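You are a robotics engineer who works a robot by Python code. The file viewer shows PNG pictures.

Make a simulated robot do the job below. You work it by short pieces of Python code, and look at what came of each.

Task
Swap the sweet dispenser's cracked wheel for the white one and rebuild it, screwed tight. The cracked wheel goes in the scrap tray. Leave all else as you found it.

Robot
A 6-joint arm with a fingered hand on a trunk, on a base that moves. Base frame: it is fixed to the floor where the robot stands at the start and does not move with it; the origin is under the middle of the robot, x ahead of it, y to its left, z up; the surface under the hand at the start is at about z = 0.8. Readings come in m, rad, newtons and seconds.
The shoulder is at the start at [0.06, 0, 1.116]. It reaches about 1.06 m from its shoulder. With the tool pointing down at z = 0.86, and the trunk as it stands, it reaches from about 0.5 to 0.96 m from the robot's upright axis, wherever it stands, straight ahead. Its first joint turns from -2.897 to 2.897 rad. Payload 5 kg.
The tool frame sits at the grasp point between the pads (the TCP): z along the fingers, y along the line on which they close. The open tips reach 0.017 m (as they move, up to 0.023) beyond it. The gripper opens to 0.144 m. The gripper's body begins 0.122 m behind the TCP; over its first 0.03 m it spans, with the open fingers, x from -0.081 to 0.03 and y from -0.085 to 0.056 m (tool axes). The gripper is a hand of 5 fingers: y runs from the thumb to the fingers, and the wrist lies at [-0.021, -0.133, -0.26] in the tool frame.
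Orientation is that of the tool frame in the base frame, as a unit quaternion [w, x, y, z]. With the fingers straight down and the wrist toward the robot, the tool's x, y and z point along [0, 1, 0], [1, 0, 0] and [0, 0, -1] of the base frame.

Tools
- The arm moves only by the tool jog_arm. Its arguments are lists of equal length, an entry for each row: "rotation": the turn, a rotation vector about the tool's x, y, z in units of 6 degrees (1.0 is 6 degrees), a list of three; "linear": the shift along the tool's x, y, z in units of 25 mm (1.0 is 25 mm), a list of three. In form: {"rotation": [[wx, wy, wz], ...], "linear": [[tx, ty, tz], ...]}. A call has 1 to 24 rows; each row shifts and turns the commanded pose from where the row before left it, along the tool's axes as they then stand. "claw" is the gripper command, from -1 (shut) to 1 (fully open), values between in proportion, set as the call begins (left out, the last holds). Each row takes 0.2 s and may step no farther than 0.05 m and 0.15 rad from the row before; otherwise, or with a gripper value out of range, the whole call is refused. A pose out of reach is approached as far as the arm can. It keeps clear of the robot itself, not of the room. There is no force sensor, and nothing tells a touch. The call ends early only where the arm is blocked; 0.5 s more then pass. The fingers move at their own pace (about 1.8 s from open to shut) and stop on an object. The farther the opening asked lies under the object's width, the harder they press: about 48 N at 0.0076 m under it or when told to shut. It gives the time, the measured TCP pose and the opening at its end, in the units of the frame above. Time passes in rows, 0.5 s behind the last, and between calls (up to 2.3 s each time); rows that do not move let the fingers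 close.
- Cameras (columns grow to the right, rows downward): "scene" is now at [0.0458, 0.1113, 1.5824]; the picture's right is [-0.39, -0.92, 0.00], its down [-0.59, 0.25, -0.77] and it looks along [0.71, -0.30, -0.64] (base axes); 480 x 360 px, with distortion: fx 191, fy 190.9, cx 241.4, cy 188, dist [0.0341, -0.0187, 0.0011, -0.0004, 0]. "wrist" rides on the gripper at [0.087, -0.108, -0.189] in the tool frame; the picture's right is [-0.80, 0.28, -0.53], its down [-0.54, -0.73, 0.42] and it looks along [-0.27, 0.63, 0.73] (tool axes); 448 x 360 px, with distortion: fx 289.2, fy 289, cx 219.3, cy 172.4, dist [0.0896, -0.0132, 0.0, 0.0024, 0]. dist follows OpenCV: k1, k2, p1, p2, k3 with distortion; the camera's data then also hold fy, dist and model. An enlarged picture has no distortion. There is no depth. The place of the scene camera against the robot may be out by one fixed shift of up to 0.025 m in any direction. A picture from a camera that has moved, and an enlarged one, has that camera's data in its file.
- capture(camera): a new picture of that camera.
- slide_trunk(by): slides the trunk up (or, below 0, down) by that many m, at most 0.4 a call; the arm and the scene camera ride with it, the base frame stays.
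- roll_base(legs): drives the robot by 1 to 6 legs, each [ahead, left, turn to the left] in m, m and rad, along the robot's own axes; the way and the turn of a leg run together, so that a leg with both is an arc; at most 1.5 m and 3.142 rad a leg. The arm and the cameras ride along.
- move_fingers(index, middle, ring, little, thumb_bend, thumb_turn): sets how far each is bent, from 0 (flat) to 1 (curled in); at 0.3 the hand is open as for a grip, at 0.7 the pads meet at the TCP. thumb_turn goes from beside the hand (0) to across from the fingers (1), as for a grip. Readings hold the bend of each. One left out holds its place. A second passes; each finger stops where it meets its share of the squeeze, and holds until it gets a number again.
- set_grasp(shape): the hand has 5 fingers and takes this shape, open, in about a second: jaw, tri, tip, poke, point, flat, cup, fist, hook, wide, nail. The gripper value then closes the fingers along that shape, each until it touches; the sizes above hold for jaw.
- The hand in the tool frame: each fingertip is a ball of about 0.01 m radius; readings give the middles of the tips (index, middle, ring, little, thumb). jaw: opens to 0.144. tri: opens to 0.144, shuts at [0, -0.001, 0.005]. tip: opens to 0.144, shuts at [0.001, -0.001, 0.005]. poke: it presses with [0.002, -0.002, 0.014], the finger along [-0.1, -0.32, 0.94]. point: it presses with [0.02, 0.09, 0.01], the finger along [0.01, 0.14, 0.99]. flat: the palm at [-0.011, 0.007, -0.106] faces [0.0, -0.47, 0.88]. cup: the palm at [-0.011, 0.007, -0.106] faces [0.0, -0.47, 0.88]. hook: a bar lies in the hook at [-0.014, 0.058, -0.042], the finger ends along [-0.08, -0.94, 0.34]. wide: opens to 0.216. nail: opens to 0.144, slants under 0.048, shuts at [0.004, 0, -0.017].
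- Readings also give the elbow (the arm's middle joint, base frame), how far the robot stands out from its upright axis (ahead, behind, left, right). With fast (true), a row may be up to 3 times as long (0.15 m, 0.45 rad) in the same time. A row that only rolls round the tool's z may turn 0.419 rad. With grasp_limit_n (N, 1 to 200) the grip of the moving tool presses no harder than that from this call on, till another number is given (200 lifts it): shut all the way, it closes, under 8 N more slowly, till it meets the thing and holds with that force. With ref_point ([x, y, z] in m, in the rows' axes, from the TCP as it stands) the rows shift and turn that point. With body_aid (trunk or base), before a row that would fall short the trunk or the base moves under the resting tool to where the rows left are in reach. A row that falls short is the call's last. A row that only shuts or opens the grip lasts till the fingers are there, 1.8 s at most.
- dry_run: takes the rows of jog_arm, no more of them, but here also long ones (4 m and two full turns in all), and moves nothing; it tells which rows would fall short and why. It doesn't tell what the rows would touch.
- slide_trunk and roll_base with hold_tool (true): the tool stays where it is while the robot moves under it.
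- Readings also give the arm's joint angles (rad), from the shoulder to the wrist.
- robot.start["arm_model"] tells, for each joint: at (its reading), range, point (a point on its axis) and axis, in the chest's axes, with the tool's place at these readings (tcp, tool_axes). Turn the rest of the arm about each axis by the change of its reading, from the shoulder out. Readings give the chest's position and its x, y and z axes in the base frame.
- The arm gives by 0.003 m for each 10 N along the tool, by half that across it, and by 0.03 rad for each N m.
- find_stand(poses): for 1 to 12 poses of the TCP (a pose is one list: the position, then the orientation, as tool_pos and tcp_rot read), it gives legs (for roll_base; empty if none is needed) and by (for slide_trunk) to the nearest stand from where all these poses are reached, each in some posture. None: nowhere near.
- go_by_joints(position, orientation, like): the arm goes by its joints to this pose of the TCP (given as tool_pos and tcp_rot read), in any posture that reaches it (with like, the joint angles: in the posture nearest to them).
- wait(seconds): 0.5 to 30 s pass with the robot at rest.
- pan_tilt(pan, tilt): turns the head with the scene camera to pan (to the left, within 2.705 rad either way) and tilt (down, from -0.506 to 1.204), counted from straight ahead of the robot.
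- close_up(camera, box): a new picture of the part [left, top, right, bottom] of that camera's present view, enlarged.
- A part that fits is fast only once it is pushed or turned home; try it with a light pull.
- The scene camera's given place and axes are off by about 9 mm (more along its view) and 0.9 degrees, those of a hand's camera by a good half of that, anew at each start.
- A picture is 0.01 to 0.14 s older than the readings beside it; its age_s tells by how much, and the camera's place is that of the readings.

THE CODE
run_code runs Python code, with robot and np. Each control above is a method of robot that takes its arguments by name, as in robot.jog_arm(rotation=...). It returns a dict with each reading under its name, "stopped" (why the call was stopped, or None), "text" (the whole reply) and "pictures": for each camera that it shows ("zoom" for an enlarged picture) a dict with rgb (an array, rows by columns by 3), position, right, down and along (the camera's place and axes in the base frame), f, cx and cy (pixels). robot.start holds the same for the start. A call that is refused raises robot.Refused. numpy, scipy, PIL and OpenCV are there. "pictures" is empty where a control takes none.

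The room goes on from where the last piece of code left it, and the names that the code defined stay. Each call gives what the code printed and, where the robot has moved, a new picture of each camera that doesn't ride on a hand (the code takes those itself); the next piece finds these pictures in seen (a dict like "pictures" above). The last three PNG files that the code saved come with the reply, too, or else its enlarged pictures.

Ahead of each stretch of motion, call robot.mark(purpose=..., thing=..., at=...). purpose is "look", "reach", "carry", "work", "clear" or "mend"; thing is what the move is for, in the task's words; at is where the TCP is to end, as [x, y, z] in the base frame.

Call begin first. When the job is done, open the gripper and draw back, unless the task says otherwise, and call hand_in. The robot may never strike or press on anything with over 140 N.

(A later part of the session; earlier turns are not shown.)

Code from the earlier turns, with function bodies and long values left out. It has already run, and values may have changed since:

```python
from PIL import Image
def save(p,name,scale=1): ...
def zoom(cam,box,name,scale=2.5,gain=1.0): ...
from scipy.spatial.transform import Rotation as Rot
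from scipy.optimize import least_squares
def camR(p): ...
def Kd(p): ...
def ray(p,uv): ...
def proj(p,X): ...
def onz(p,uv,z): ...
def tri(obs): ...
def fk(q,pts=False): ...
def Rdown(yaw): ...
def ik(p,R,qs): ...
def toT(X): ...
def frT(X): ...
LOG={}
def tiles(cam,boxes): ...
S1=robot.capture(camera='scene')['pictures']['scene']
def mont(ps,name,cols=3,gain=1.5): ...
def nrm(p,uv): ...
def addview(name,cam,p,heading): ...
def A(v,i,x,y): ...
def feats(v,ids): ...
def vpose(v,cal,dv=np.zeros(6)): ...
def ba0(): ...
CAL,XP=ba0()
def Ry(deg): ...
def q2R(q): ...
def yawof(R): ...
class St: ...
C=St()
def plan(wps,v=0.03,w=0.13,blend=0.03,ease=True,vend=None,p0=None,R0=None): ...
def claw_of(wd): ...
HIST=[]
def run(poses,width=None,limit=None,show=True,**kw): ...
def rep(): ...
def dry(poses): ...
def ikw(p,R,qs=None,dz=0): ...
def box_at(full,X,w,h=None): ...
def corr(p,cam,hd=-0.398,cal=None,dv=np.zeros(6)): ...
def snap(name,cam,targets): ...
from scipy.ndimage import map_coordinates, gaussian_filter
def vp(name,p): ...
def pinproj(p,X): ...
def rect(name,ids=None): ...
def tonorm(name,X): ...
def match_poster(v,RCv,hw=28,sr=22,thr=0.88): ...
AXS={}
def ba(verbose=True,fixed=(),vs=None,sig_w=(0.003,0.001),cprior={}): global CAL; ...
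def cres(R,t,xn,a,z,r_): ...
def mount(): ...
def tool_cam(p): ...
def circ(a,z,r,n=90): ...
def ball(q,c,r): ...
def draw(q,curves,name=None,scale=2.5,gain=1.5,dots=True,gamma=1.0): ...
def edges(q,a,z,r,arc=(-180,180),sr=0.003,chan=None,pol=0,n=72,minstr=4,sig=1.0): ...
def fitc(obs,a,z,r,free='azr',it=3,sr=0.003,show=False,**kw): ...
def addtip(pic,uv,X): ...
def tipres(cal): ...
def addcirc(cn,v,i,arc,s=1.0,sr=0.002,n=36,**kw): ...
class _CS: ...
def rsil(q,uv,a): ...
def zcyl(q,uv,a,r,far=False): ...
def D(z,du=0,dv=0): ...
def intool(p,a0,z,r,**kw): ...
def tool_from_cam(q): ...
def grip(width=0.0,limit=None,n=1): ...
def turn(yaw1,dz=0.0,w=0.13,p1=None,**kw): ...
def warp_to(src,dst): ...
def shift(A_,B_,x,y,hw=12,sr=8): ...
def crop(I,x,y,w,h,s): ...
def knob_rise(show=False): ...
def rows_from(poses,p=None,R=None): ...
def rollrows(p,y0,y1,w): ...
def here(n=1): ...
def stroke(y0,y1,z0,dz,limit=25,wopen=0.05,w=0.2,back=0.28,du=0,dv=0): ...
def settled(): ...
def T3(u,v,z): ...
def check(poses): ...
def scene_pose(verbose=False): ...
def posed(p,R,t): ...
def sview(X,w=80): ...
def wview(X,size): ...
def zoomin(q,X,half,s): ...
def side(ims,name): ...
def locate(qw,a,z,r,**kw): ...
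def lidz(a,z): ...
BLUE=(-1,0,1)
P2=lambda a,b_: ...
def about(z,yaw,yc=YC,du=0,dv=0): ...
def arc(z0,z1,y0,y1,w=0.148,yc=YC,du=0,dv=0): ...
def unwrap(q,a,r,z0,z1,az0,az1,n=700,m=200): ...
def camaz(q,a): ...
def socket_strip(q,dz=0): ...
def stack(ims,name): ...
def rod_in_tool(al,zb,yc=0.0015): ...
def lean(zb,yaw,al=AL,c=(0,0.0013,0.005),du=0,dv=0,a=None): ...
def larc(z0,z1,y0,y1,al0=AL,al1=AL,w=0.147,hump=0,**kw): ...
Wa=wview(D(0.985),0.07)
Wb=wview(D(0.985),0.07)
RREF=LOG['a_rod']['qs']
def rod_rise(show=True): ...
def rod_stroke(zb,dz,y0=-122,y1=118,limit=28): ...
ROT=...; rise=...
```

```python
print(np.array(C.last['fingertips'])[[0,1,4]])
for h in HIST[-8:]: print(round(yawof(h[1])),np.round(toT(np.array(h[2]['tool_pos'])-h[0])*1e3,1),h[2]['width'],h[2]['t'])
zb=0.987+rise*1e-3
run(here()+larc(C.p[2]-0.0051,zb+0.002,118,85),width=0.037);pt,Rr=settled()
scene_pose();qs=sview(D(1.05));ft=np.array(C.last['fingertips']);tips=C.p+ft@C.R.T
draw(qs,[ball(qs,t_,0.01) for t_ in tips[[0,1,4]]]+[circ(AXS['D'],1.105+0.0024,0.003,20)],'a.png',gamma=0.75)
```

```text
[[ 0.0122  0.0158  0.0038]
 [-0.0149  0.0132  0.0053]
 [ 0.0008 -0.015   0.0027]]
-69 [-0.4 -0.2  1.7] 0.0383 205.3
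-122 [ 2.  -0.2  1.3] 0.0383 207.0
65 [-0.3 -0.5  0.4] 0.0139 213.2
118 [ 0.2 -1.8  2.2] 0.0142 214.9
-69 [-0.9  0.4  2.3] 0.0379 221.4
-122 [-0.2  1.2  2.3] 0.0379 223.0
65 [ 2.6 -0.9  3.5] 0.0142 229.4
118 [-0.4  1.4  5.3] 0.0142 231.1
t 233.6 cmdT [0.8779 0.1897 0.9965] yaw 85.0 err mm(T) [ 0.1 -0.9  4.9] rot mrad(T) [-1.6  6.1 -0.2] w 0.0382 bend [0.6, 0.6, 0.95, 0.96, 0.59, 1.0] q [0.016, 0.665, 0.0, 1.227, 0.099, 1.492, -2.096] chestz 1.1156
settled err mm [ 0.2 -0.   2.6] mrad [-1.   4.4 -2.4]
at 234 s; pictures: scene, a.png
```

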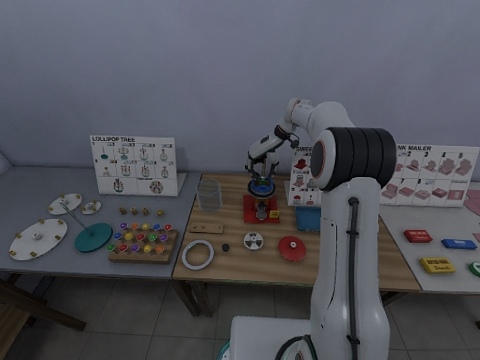

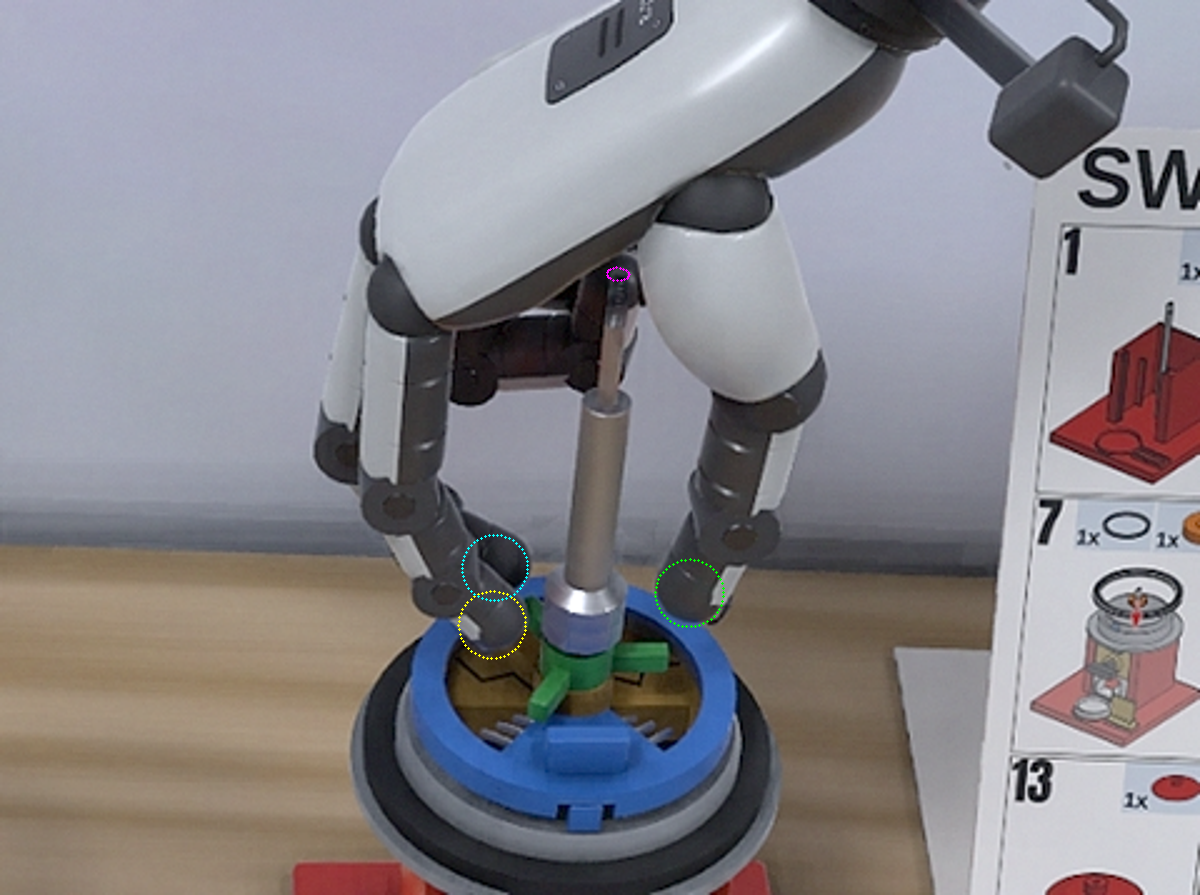

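```python
def rebase(gain=0.8):
    p=robot.capture(camera='wrist')['pictures']['wrist']; pt,Rr=tool_from_cam(corr(p,'wrist'))
    e=0.5*(pt+np.array(C.last['tool_pos']))-C.p; C.p=C.p+gain*e; print('rebase mm',np.round(toT(gain*e)*1e3,1))
rebase(0.9)
def rod_stroke(zb,dz,y0=-122,y1=118,limit=28):
    y=yawof(C.R)
    run(here()+larc(C.p[2]-0.0051,zb+0.002,y,y0),width=0.037,show=False);rebase(0.6)
    run([lean(zb,y0)],show=False)
    run(here()+larc(zb,zb+dz,y0,y1),width=0.0,limit=limit)
for k in range(2):
    zb=0.9862+rise*1e-3
    robot.mark(purpose='work',thing='rod',at=list(lean(zb+0.002,118)[0]))
    rod_stroke(zb,0.002);ROT+=240
    pt,_=settled();print(np.array(C.last['fingertips'])[[0,1,4]]);new=rod_rise();d=new-rise;rise=new
    if not(0.4<d<1.3): break
print(ROT,rise)
```

```text
rebase mm [ 0.1 -0.4  3.4]
rebase mm [-0.7  0.5 -0.4]
t 247.8 cmdT [0.8782 0.1897 0.9957] yaw 118.0 err mm(T) [ 2.5  0.1 -2. ] rot mrad(T) [10.8 -5.4  5.2] w 0.0139 bend [0.67, 0.68, 1.0, 1.0, 0.66, 1.0] q [-0.012, 0.85, 0.0, 0.934, -0.178, 1.95, -2.728] chestz 1.1158
settled err mm [ 0.9 -0.3 -0.8] mrad [10.3 -5.4  3.7]
[[ 0.0123  0.0164  0.0047]
 [-0.0128  0.0142  0.0057]
 [-0.001  -0.0186  0.0048]]
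ref [-0.18   0.085] shoulder (0.04, -3.58, 0.879) rise mm 3.24
rebase mm [-0.1  0.1 -0.2]
t 264.1 cmdT [0.8782 0.1897 0.9966] yaw 118.0 err mm(T) [ 1.4 -0.6 -1.9] rot mrad(T) [6.5 8.2 6.2] w 0.0124 bend [0.66, 0.68, 1.0, 1.0, 0.66, 1.0] q [-0.014, 0.86, 0.0, 0.916, -0.194, 1.974, -2.733] chestz 1.1157
settled err mm [ 1.3  0.6 -3.2] mrad [8.  7.1 6. ]
[[ 0.0124  0.0166  0.006 ]
 [-0.0117  0.015   0.0063]
 [-0.0003 -0.0185  0.0033]]
ref [-0.285  0.085] shoulder (0.04, -4.56, 0.88) rise mm 4.11
1178 4.110910035296268
at 264 s; pictures: scene, a.png
```

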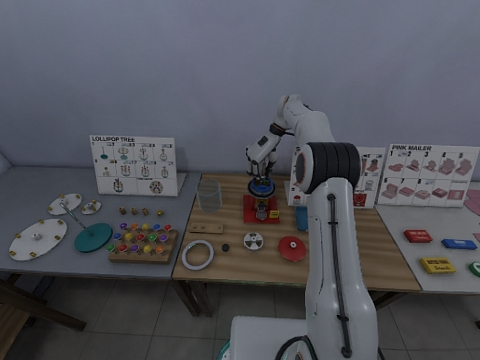

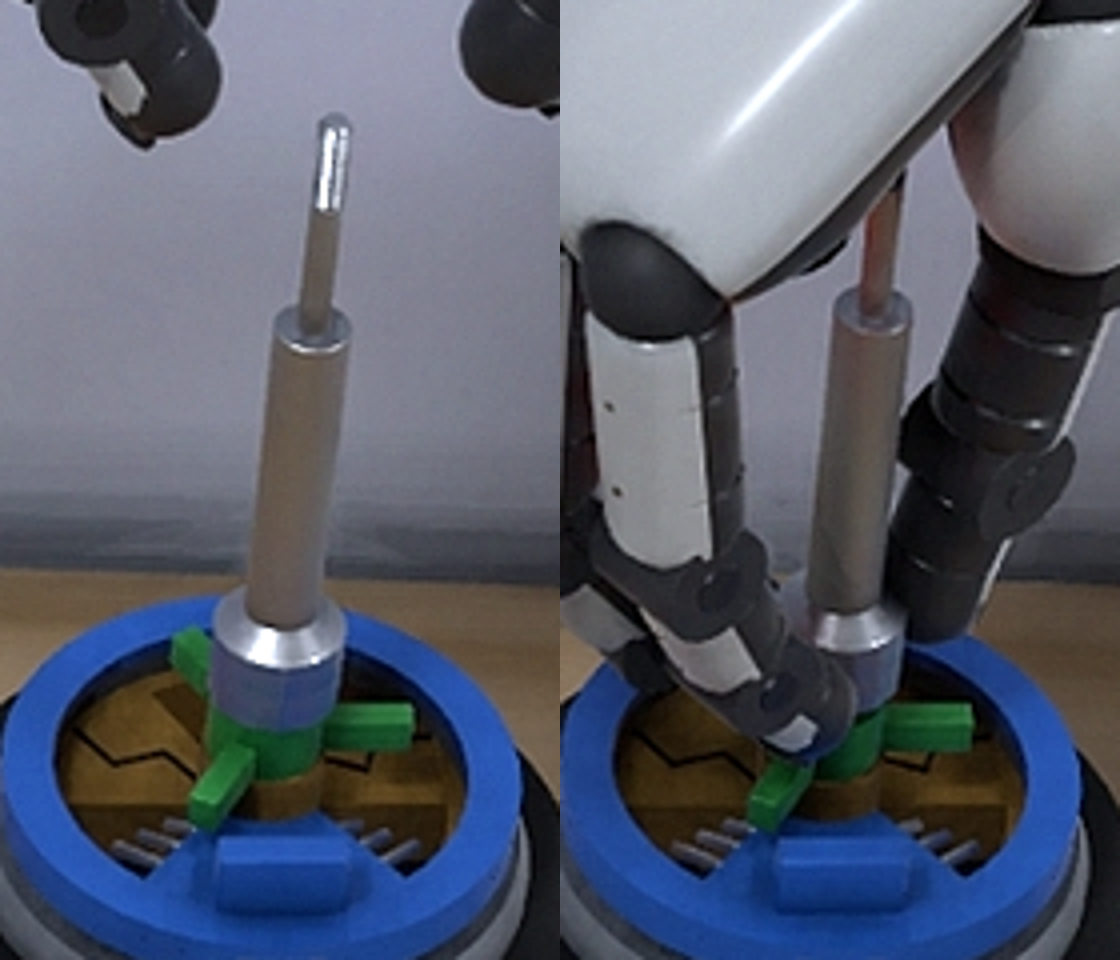

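```python
zb=0.9864+rise*1e-3
robot.mark(purpose='work',thing='rod',at=list(lean(zb+0.0022,118)[0]))
rod_stroke(zb,0.0022);ROT+=240
pt,_=settled();print(np.array(C.last['fingertips'])[[0,1,4]]);new=rod_rise();d=new-rise;rise=new
print(ROT,rise,d)
```

```text
rebase mm [ 0.2 -0.3 -0.1]
t 280.1 cmdT [0.8782 0.1897 0.9978] yaw 118.0 err mm(T) [ 2.7 -1.2 -2. ] rot mrad(T) [ 9.8 -3.2 11. ] w 0.0138 bend [0.66, 0.68, 1.0, 1.0, 0.67, 1.0] q [-0.012, 0.85, 0.0, 0.932, -0.185, 1.958, -2.737] chestz 1.1151
settled err mm [ 1.2 -1.5 -2.7] mrad [ 9.5 -4.6  8.5]
[[ 0.0134  0.0165  0.0056]
 [-0.0131  0.0164  0.0041]
 [ 0.     -0.0176  0.0043]]
ref [-0.285  0.17 ] shoulder (0.1, -5.22, 0.884) rise mm 4.77
1418 4.770248673895992 0.6593386385997242
at 280 s; pictures: scene, a.png
```

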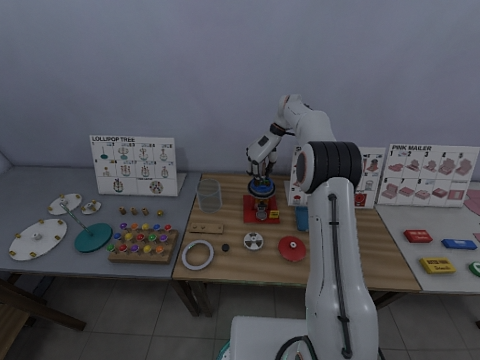

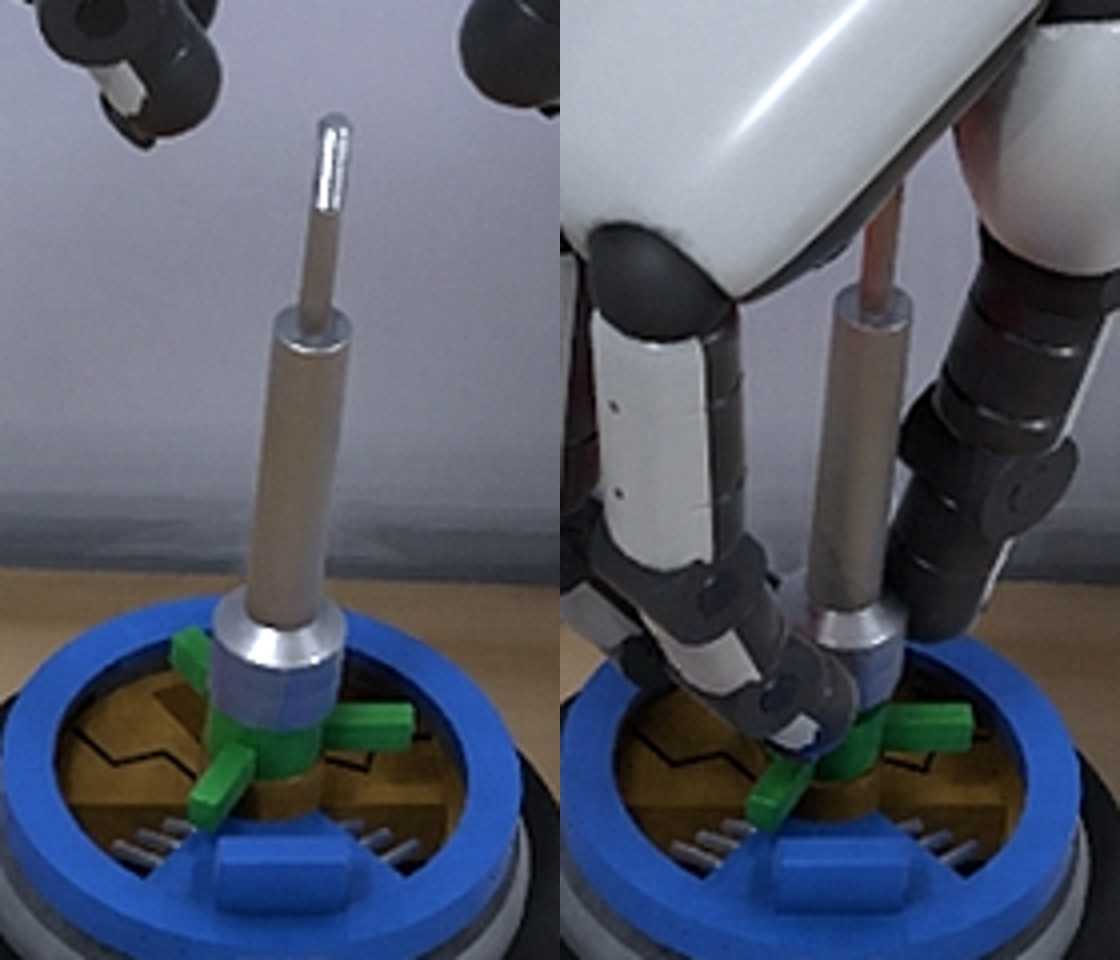

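```python
zb=0.9864+rise*1e-3
robot.mark(purpose='work',thing='rod',at=list(lean(zb+0.0022,105)[0]))
rod_stroke(zb,0.0022,y0=-50,y1=105);ROT+=155
pt,_=settled();print(np.array(C.last['fingertips'])[[0,1,4]]);new=rod_rise();d=new-rise;rise=new
print(ROT,rise,d)
```

```text
rebase mm [-0.9 -0.1 -0.3]
t 292.1 cmdT [0.8781 0.1897 0.9985] yaw 105.0 err mm(T) [ 0.7 -0.6 -0.1] rot mrad(T) [ 2.9 -4.8  3.1] w 0.0152 bend [0.67, 0.67, 1.0, 1.0, 0.65, 1.0] q [0.002, 0.777, 0.0, 1.045, -0.056, 1.772, -2.475] chestz 1.1157
settled err mm [ 1.9  1.2 -0.4] mrad [ 4.3 -5.2  4.4]
[[ 0.0123  0.0152  0.0049]
 [-0.0128  0.0171  0.0049]
 [ 0.0003 -0.0173  0.0028]]
ref [-0.33  -0.005] shoulder (6.23, 2.26, 0.313) rise mm -2.00
1573 -2.004566465004531 -6.774815138900523
at 292 s; pictures: scene, a.png
```

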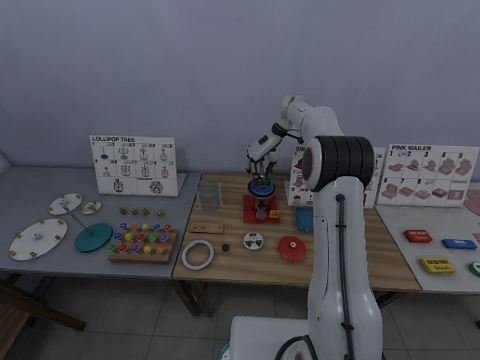

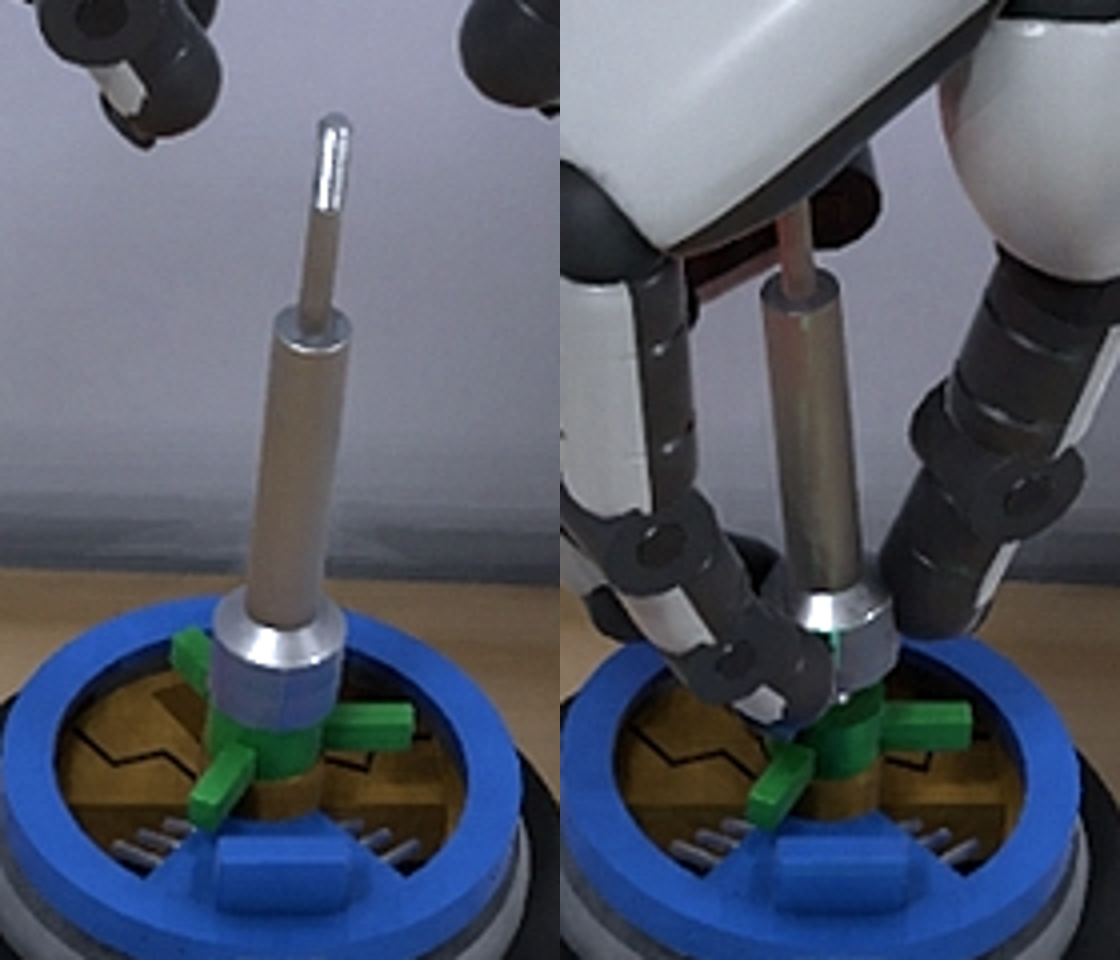

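```python
scene_pose(True);qs=sview(D(1.03));qw=wview(D(1.025),0.12);pt,Rr=settled()
qz=zoomin(qs,D(1.025),90,1)
draw(qz,[],'a.png',scale=5,gamma=0.75);draw(qw,[circ(AXS['D'],0.9561,0.05),circ(AXS['D'],0.9561,0.04)],'b.png',gamma=0.75)
```

```text
scene drift mrad [0.05 0.35 0.1 ] n 23 rms px 0.38 [0.3119 0.152  1.5709]
settled err mm [ 1.9  1.2 -0.4] mrad [ 4.3 -5.2  4.4]
at 292 s; pictures: a.png, b.png
```

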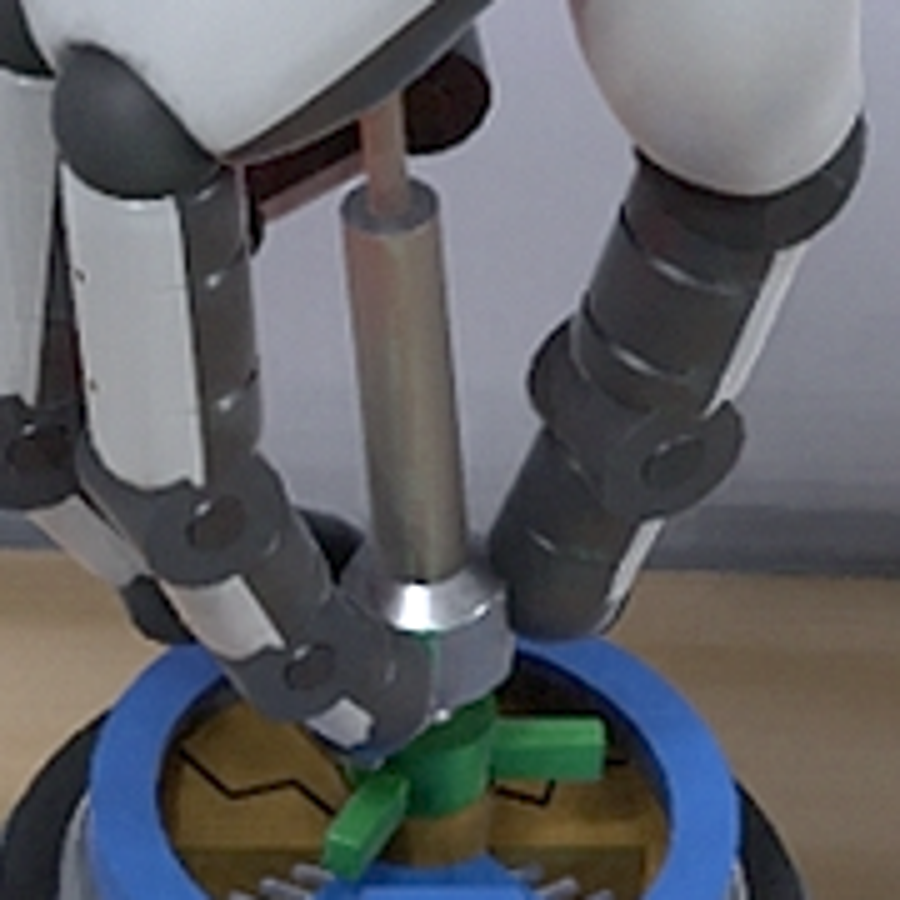

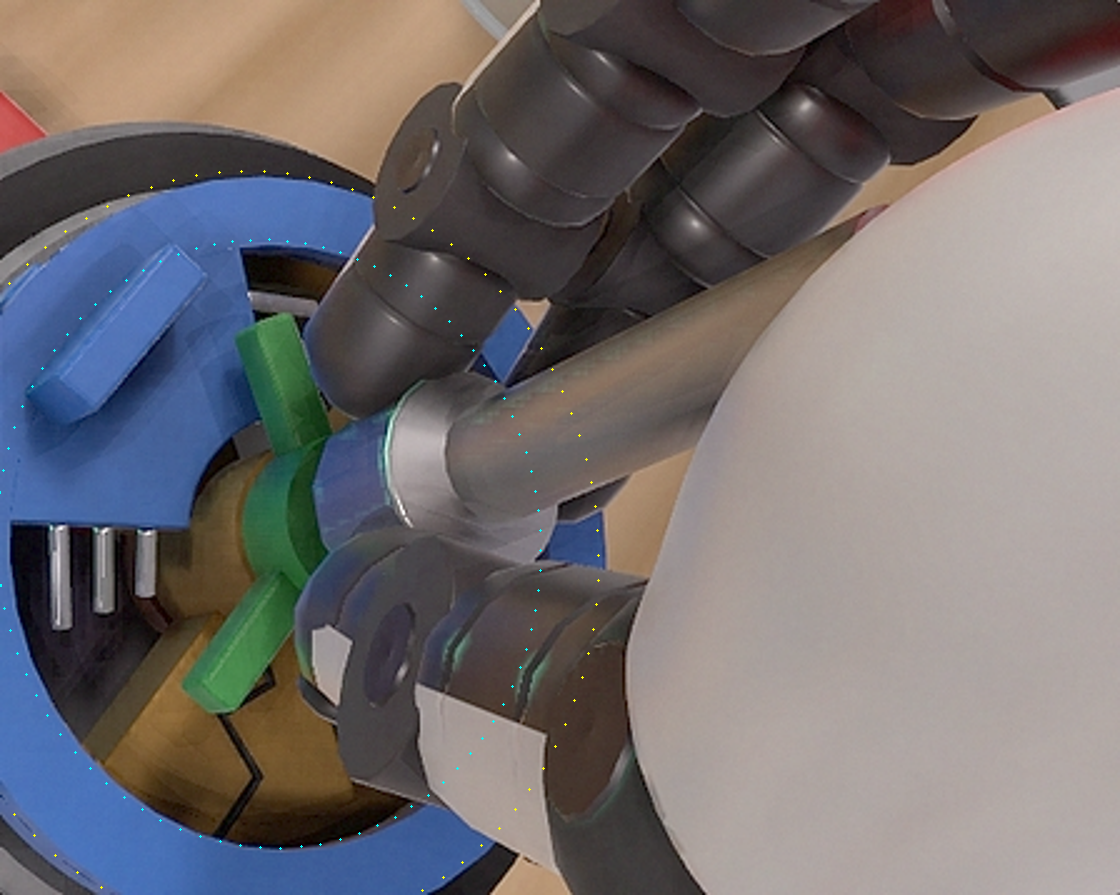

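```python
def axis_of(x): return Rot.from_rotvec([x[3],x[4],0]).apply([0,0,1.])
def feat_pts(x,f,q,eps=0):
    n=axis_of(x);d=q['position']-x[:3];e1=d-(d@n)*n;dist=np.linalg.norm(e1);e1/=dist;e2=np.cross(n,e1)
    if f[0]=='c':
        arcs=f[3] if isinstance(f[3][0],(tuple,list)) else [f[3]]
        t=np.radians(np.concatenate([np.arange(a,b_,f[4].get('step',6)) for a,b_ in arcs]))[:,None]+eps
        return x[:3]+f[1]*n+f[2]*(e1*np.cos(t)+e2*np.sin(t))
    s=np.linspace(f[1][0],f[1][1],f[4].get('n',14))[:,None]+eps*0.01;t=f[3]*np.arccos(f[2]/dist)
    return x[:3]+s*n+f[2]*(e1*np.cos(t)+e2*np.sin(t))
def find_edges(q,uv,nv,S,chan=None,pol=0,minstr=2,sig=0.9,near=0.0):
    im=q['rgb'].astype(float);h,w=im.shape[:2];s=np.arange(-S-1,S+1.01,0.25)
    ims=[gaussian_filter(i,sig) for i in ([im[...,k] for k in range(3)] if chan is None else [im@np.array(chan,float)])]
    out=np.full(uv.shape,np.nan)
    for j,(u,n_) in enumerate(zip(uv,nv)):
        P=u+s[:,None]*n_;tt=np.array([-n_[1],n_[0]])
        if P.min()<2 or P[:,0].max()>w-3 or P[:,1].max()>h-3: continue
        g=np.array([np.gradient(np.mean([map_coordinates(i,[(P+k*tt)[:,1],(P+k*tt)[:,0]],order=3,prefilter=False) for k in(-1,0,1)],0),s) for i in ims])
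        m=np.linalg.norm(g,axis=0) if (chan is None or pol==0) else pol*g[0]
        k=4+int(np.argmax(m[4:-4]))
        if m[k]<minstr or m[k]<m[k-1] or m[k]<m[k+1]: continue
        den=m[k-1]-2*m[k]+m[k+1];out[j]=u+n_*(s[k]+(0.25*(m[k-1]-m[k+1])/(2*den) if den<0 else 0))
    return out
def fitrev(x0,obs,srs=(0.003,0.0015,0.0008,0.0006),prior=(0.01,0.01,0.01,0.3,0.3),show=True):
    """obs: list of (posed picture, features). x = origin (3) and tilt (2)."""
    x=np.array(x0,float);x0=x.copy()
    for sr in srs:
        D_=[]
        for q,fs in obs:
            S=max(sr*q['f']/np.linalg.norm(x[:3]-q['position']),1.5)
            for f in fs:
                X=feat_pts(x,f,q);uv=pinproj(q,X);tg=pinproj(q,feat_pts(x,f,q,1e-3))-uv;tg/=np.linalg.norm(tg,axis=1)[:,None];nv=np.c_[tg[:,1],-tg[:,0]]
                n=axis_of(x);rad=X-x[:3]-np.outer((X-x[:3])@n,n);nv*=np.sign(((pinproj(q,X+0.02*rad)-uv)*nv).sum(1))[:,None]
                e=find_edges(q,uv,nv,S,**{k:v for k,v in f[4].items() if k in('chan','pol','minstr')});ok=np.isfinite(e[:,0]);D_.append((q,f,e,nv,ok))
        def res(x):
            r=[((pinproj(q,feat_pts(x,f,q))-e)*nv).sum(1)[ok] for q,f,e,nv,ok in D_];return r
        s=least_squares(lambda x:np.r_[np.concatenate(res(x)),0.5*(x-x0)/np.array(prior)],x,loss='cauchy',f_scale=0.5,x_scale=[.001]*3+[.02]*2);x=s.x
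    if show:
        sd=0.4*np.sqrt(np.diag(np.linalg.inv(s.jac.T@s.jac)))
        print('origin',toT(x[:3]),'axis(T)',toT(axis_of(x)),'sd mm/mrad',np.round(sd*1e3,1),[(len(r),round(float(np.median(np.abs(r))),2)) if len(r) else 0 for r in res(x)])
    return x
def curves(x,fs,q): return [feat_pts(x,f,q) for f in fs]
def fix_wrist(qw,feats,a=None,z=0.0,srs=(0.003,0.0012,0.0006)):
    """shift a wrist picture so that fixed level features (heights absolute) fit"""
    a=AXS['D'] if a is None else a
    x=fitrev(np.r_[a,z,0,0],[(qw,feats)],srs=srs,prior=(0.0012,0.0012,0.0012,1e-5,1e-5),show=False);sh=np.r_[a,z]-x[:3]
    print('wrist shift mm',np.round(toT(sh)*1e3,1));return posed(qw,camR(qw),qw['position']+sh)
FB=[('c',0.9561,0.0398,(-100,100),dict(chan=BLUE,pol=1,minstr=5)),('c',0.9561,0.05,[(95,265)],dict(chan=BLUE,pol=-1,minstr=5))]
qw=fix_wrist(wview(D(0.99),0.15),FB)
def rodfeats(scene):
    f=[('s',(0.026,0.08),0.007,1,{}),('s',(0.026,0.08),0.007,-1,{}),('c',0.0163,0.0124,(-50,50),{})]
    return f+([('c',0.085,0.007,(-180,180),dict(step=15))] if scene else [])
n0=frT([0.0,0.18,1]);n0/=np.linalg.norm(n0);x0=np.r_[D(0.9845,0,-0.003),-n0[1],n0[0]]
xr=fitrev(x0,[(qs,rodfeats(1)),(qw,rodfeats(0))],srs=(0.004,0.003,0.0015,0.0008,0.0006))
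pt,Rr=tool_from_cam(qw);print('in tool: foot',Rr.T@(xr[:3]-pt),'axis',Rr.T@axis_of(xr))
side([draw(qz,curves(xr,rodfeats(1),qs),scale=4,gamma=0.75),draw(qw,curves(xr,rodfeats(0),qw)+curves(np.r_[AXS['D'],0,0,0],FB,qw),scale=1.9,gamma=0.75)],'a.png')
```

```text
wrist shift mm [-1.5 -0.9  0.8]
origin [0.877  0.1897 0.9859] axis(T) [0.0099 0.157  0.9875] sd mm/mrad [0.1 0.1 0.1 2.1 2.1] [(14, 0.14), (14, 0.07), (17, 0.35), (22, 0.4), (7, 0.38), (10, 0.22), (12, 0.21)]
in tool: foot [0.0016 0.0019 0.0128] axis [-0.0569  0.0129 -0.9983]
at 292 s; pictures: a.png
```

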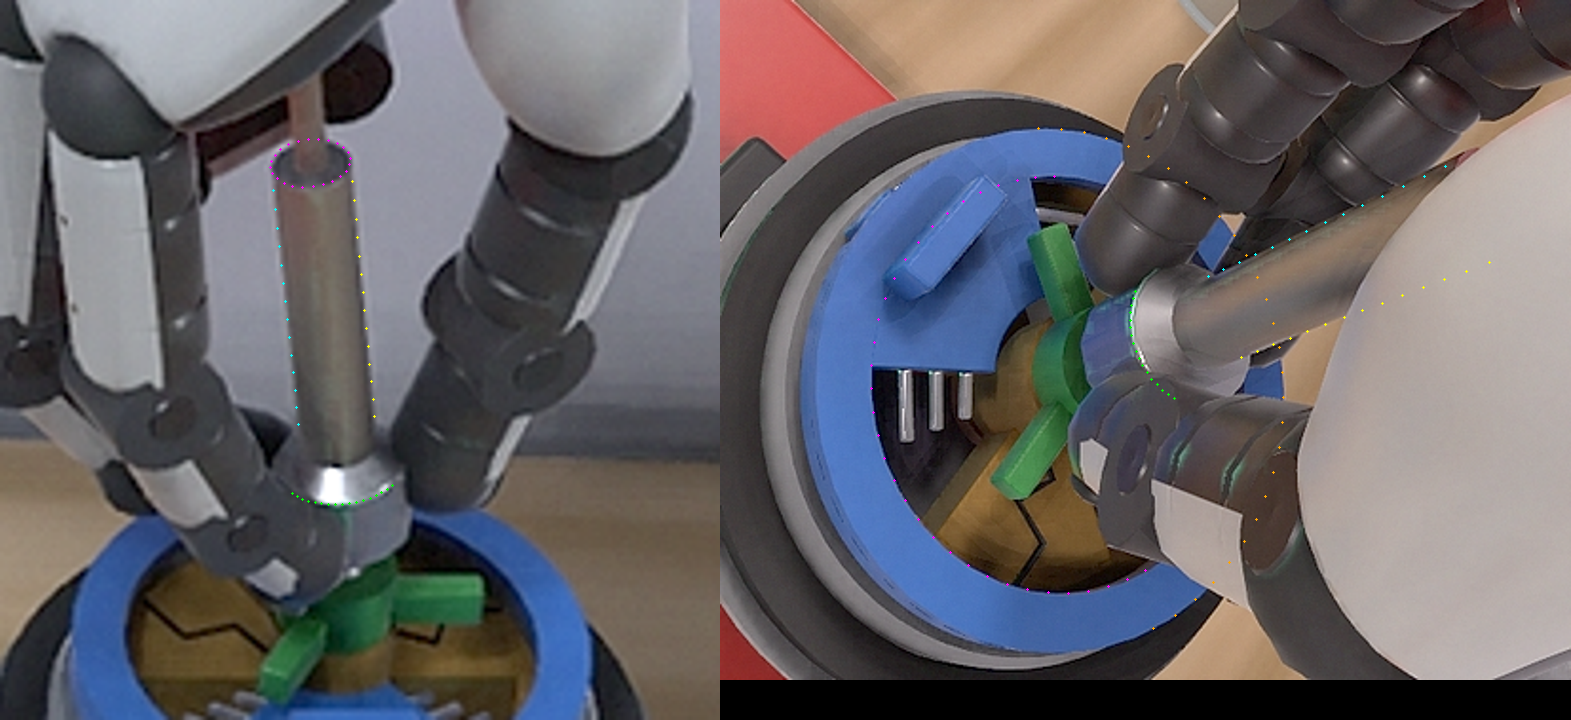

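```python
def hold_pose(ft_,nt_,F,yaw,nw=(0,0,1)):
    """tool pose that puts the held part's origin at F with its axis along nw"""
    R0=Ry(yaw);n=R0@nt_;nw=np.array(nw,float);ax=np.cross(n,nw);R=Rot.from_rotvec(ax/max(np.linalg.norm(ax),1e-9)*np.arcsin(np.linalg.norm(ax))).as_matrix()@R0
    return (np.array(F)-R@ft_,R)
FT=Rr.T@(xr[:3]-pt);NT=Rr.T@axis_of(xr)
F0=C.p+C.R@FT;n0=C.R@NT
PEG=XP['peg'].copy();print(toT(PEG))
robot.mark(purpose='carry',thing='rod',at=list(np.r_[PEG[:2],0.825]))
p1=plan([hold_pose(FT,NT,F0+[0,0,0.006],105,n0*0.7+np.array([0,0,0.3])),hold_pose(FT,NT,F0+[0,0,0.018],102)],v=0.005,w=0.05,ease=False,blend=0.002)
p2=plan([hold_pose(FT,NT,F0+[0,0,0.04],98),hold_pose(FT,NT,T3(0.80,0.30,1.03),92)],v=0.025,blend=0.012,p0=p1[-1][0],R0=p1[-1][1])
check(p1+p2);run(p1+p2);settled();scene_pose(True)
qs=sview(D(0.97));qw=wview(D(0.965),0.14);LOG['a_ag']=dict(qs=qs,qw=qw)
side([draw(zoomin(qs,D(0.965),85,1),[],scale=4,gamma=0.75),draw(qw,[],scale=1.9,gamma=0.75)],'a.png')
```

```text
[0.7184 0.3784 0.8221]
rows 12 ik err 0.0000 lo [-0.1   0.42  0.    1.05 -0.03  1.39 -2.55] hi [ 0.07  0.77  0.    1.54  0.32  1.79 -2.2 ]
t 294.8 cmdT [0.801  0.298  1.0428] yaw 92.0 err mm(T) [0.2 1.  0.6] rot mrad(T) [-6.7  0.9  1.7] w 0.0155 bend [0.67, 0.68, 1.0, 1.0, 0.65, 1.0] q [-0.106, 0.422, 0.0, 1.536, 0.314, 1.396, -2.196] chestz 1.1161
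settled err mm [-0.6  0.5 -0.5] mrad [-7.1  1.8  3.1]
scene drift mrad [-0.01 -0.09 -0.16] n 24 rms px 0.33 [0.3118 0.1527 1.5708]
at 295 s; pictures: scene, a.png
```

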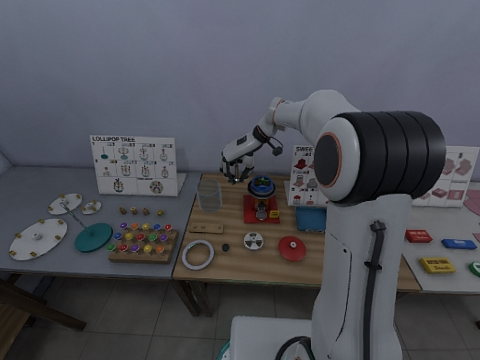

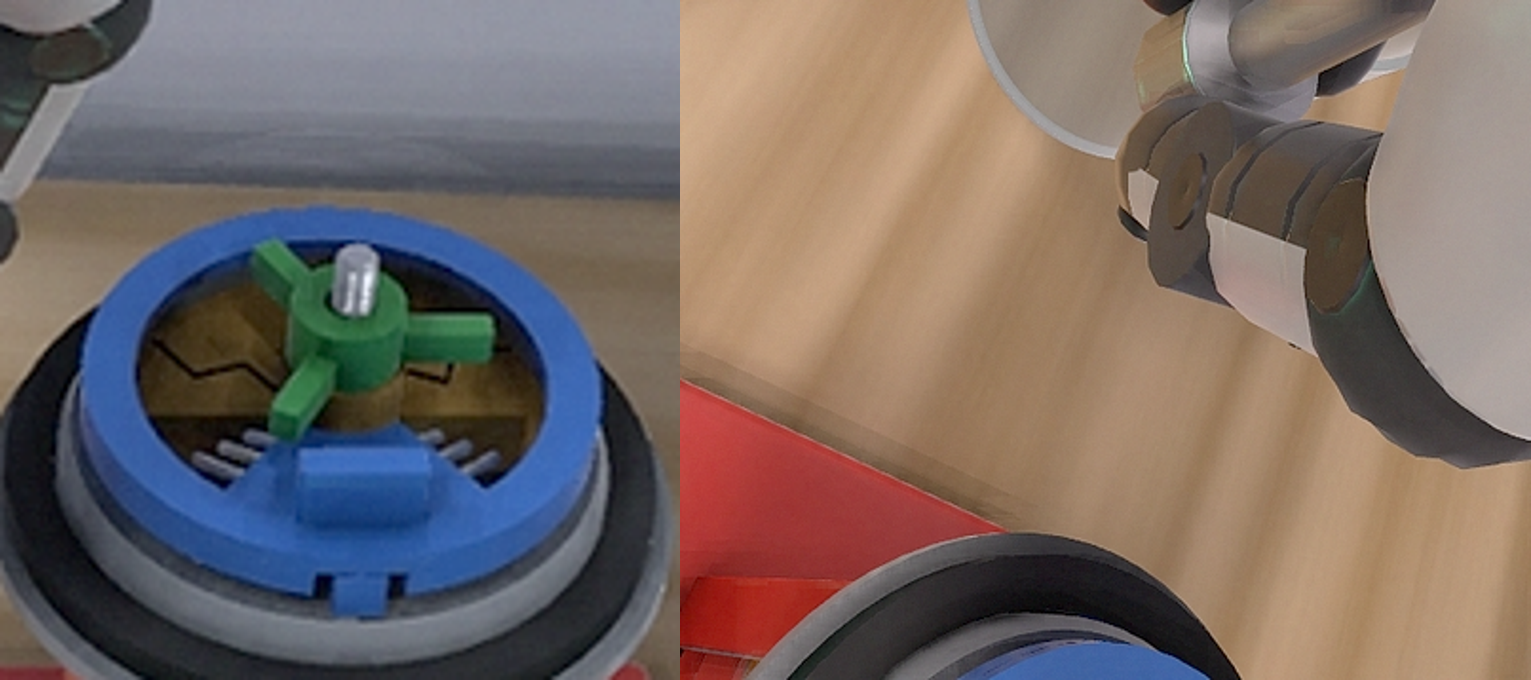

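```python
qp=sview(PEG);qpw=wview(PEG,0.08)
PF=lambda: [('c',0,0.0038,(-180,180),dict(step=15,minstr=1))]
side([draw(zoomin(qp,PEG,30,1),[circ(PEG[:2],0.822,0.0038,24),circ(PEG[:2],0.808,0.0038,24)],scale=10,gamma=0.9),draw(qpw,[circ(PEG[:2],0.822,0.0038,24),circ(PEG[:2],0.808,0.0038,24)],scale=1.9,gamma=0.9)],'b.png')
PK=dict(qp=qp)
ps=plan([hold_pose(FT,NT,np.r_[PEG[:2],0.93],90),hold_pose(FT,NT,np.r_[PEG[:2],0.843],90)],v=0.03,blend=0.04);check(ps);run(ps);settled();scene_pose(True)
qs=sview(PEG+[0,0,0.04]);qw=wview(PEG+[0,0,0.03],0.12)
side([draw(zoomin(qs,PEG+[0,0,0.04],70,1),[circ(PEG[:2],0.822,0.0038,24)],scale=5,gamma=0.75),draw(qw,[circ(PEG[:2],0.822,0.0038,24)],scale=1.9,gamma=0.75)],'a.png')
```

```text
rows 10 ik err 0.0000 lo [-0.27  0.37  0.    1.58  0.35  0.86 -2.34] hi [-0.12  0.52  0.    1.92  0.8   1.35 -2.17]
t 297.2 cmdT [0.7193 0.3764 0.8558] yaw 90.0 err mm(T) [-0.7  0.2 -0.1] rot mrad(T) [1.4 6.8 0.4] w 0.0145 bend [0.67, 0.67, 1.0, 1.0, 0.66, 1.0] q [-0.274, 0.522, 0.0, 1.916, 0.798, 0.867, -2.335] chestz 1.1162
settled err mm [-2.3  1.  -1.2] mrad [ 0.2  7.5 -0. ]
scene drift mrad [-0.37 -0.24  0.17] n 20 rms px 0.30 [0.3118 0.1531 1.5708]
at 297 s; pictures: scene, b.png, a.png
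```

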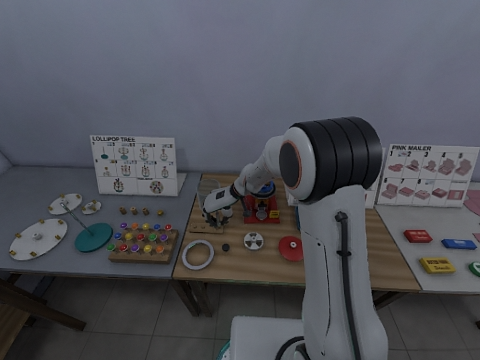

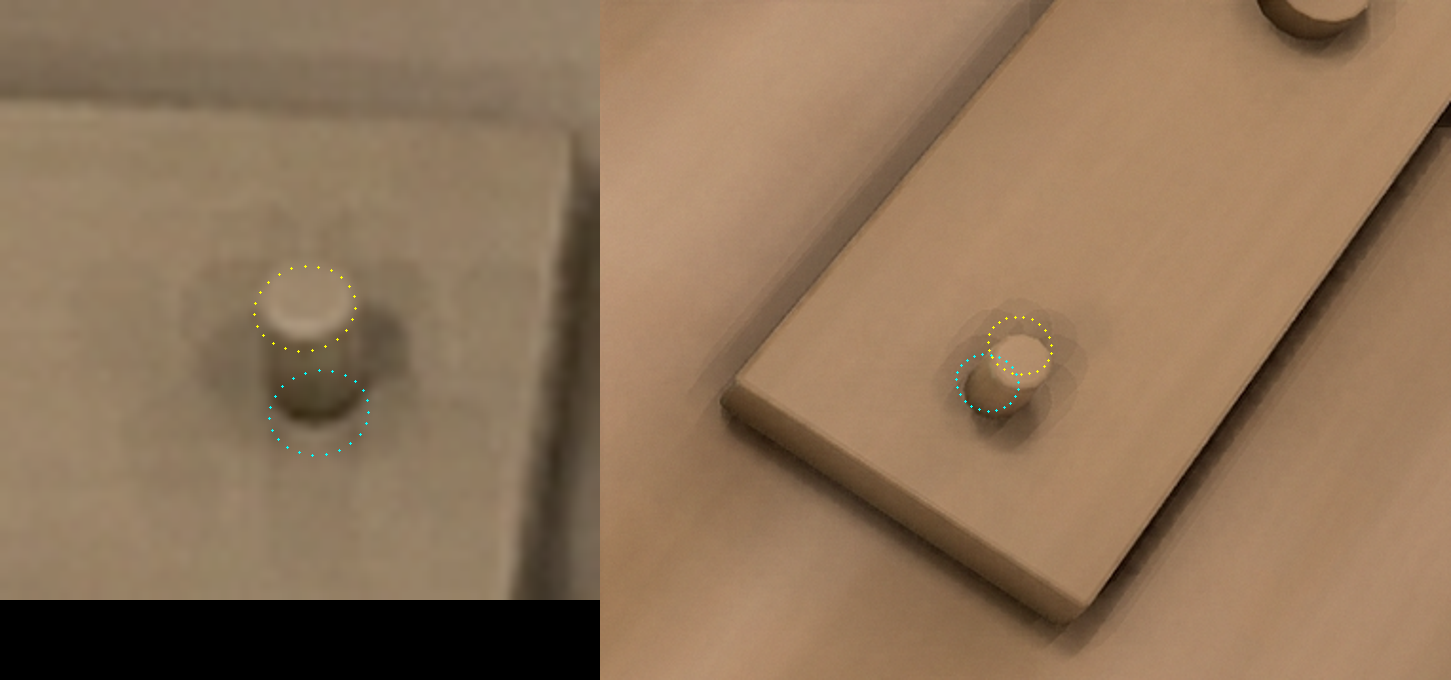

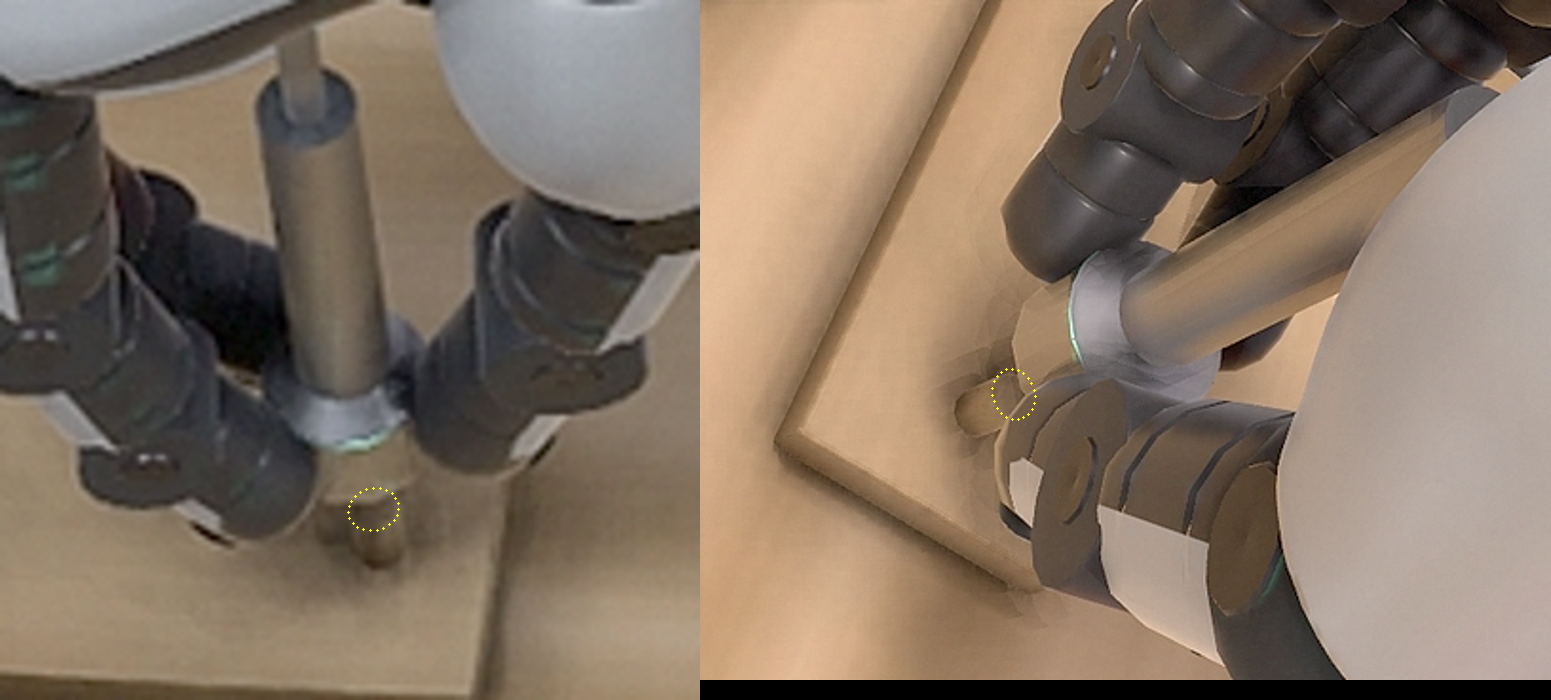

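```python
FPb=('c',0.8085,0.0034,(-75,75),dict(step=15,minstr=1.5))
FPt=('c',0.8195,0.0034,(-100,100),dict(step=15,minstr=1.5))
FPs=[('s',(0.810,0.818),0.0034,k,dict(n=5,minstr=1.5)) for k in(1,-1)]
xp=fitrev(np.r_[PEG[:2]+frT([0.0005,0,0])[:2],0,0,0],[(qp,[FPb,FPt]+FPs)],srs=(0.0015,0.001,0.0007),prior=(0.003,0.003,1e-5,1e-5,1e-5))
xp2=fitrev(xp,[(qs,[FPb])],srs=(0.001,0.0007),prior=(0.003,0.003,1e-5,1e-5,1e-5))
PEGa=(xp[:2]+xp2[:2])/2
qw2=fix_wrist(qw,[FPb]+FPs,a=PEGa,srs=(0.0015,0.001,0.0006))
x0=np.r_[PEGa,0.8425,0,0]
xr=fitrev(x0,[(qs,rodfeats(1)),(qw2,rodfeats(0))],srs=(0.003,0.002,0.0015,0.0008,0.0006))
pt,Rr=tool_from_cam(qw2);print('in tool: foot',Rr.T@(xr[:3]-pt),'axis',Rr.T@axis_of(xr));print('foot - peg mm',toT(np.r_[xr[:2]-PEGa,xr[2]-0.8195])*1e3)
xq=np.r_[PEGa,0,0,0];extra=[('c',0,0.0124,(-70,70),{})]
side([draw(zoomin(qs,PEG+[0,0,0.045],60,1),curves(xr,rodfeats(1)+extra,qs)+curves(xq,[FPb],qs),scale=6,gamma=0.75),draw(qw2,curves(xr,rodfeats(0)+extra,qw2)+curves(xq,[FPb]+FPs,qw2),scale=1.9,gamma=0.75)],'a.png')
draw(zoomin(qp,PEG,20,1),curves(xp,[FPb,FPt]+FPs,qp),'b.png',scale=12)
```

```text
origin [0.7205 0.3788 0.    ] axis(T) [0. 0. 1.] sd mm/mrad [0.2 0.1 0.  0.  0. ] [(10, 0.25), (14, 0.37), (4, 0.19), (4, 0.72)]
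origin [0.7199 0.3785 0.    ] axis(T) [ 0. -0.  1.] sd mm/mrad [0.1 0.2 0.  0.  0. ] [(10, 0.02)]
wrist shift mm [-0.3  0.2 -0. ]
origin [0.7168 0.379  0.8385] axis(T) [0.0801 0.0354 0.9962] sd mm/mrad [0.2 0.2 0.3 3.8 4.5] [(14, 0.13), (14, 0.14), (15, 0.89), (12, 0.55), (2, 0.08), (3, 1.76), (7, 1.04)]
in tool: foot [0.0006 0.0013 0.0161] axis [-0.1292  0.0484 -0.9904]
foot - peg mm [-3.3606  0.3642 19.0142]
at 297 s; pictures: a.png, b.png
```

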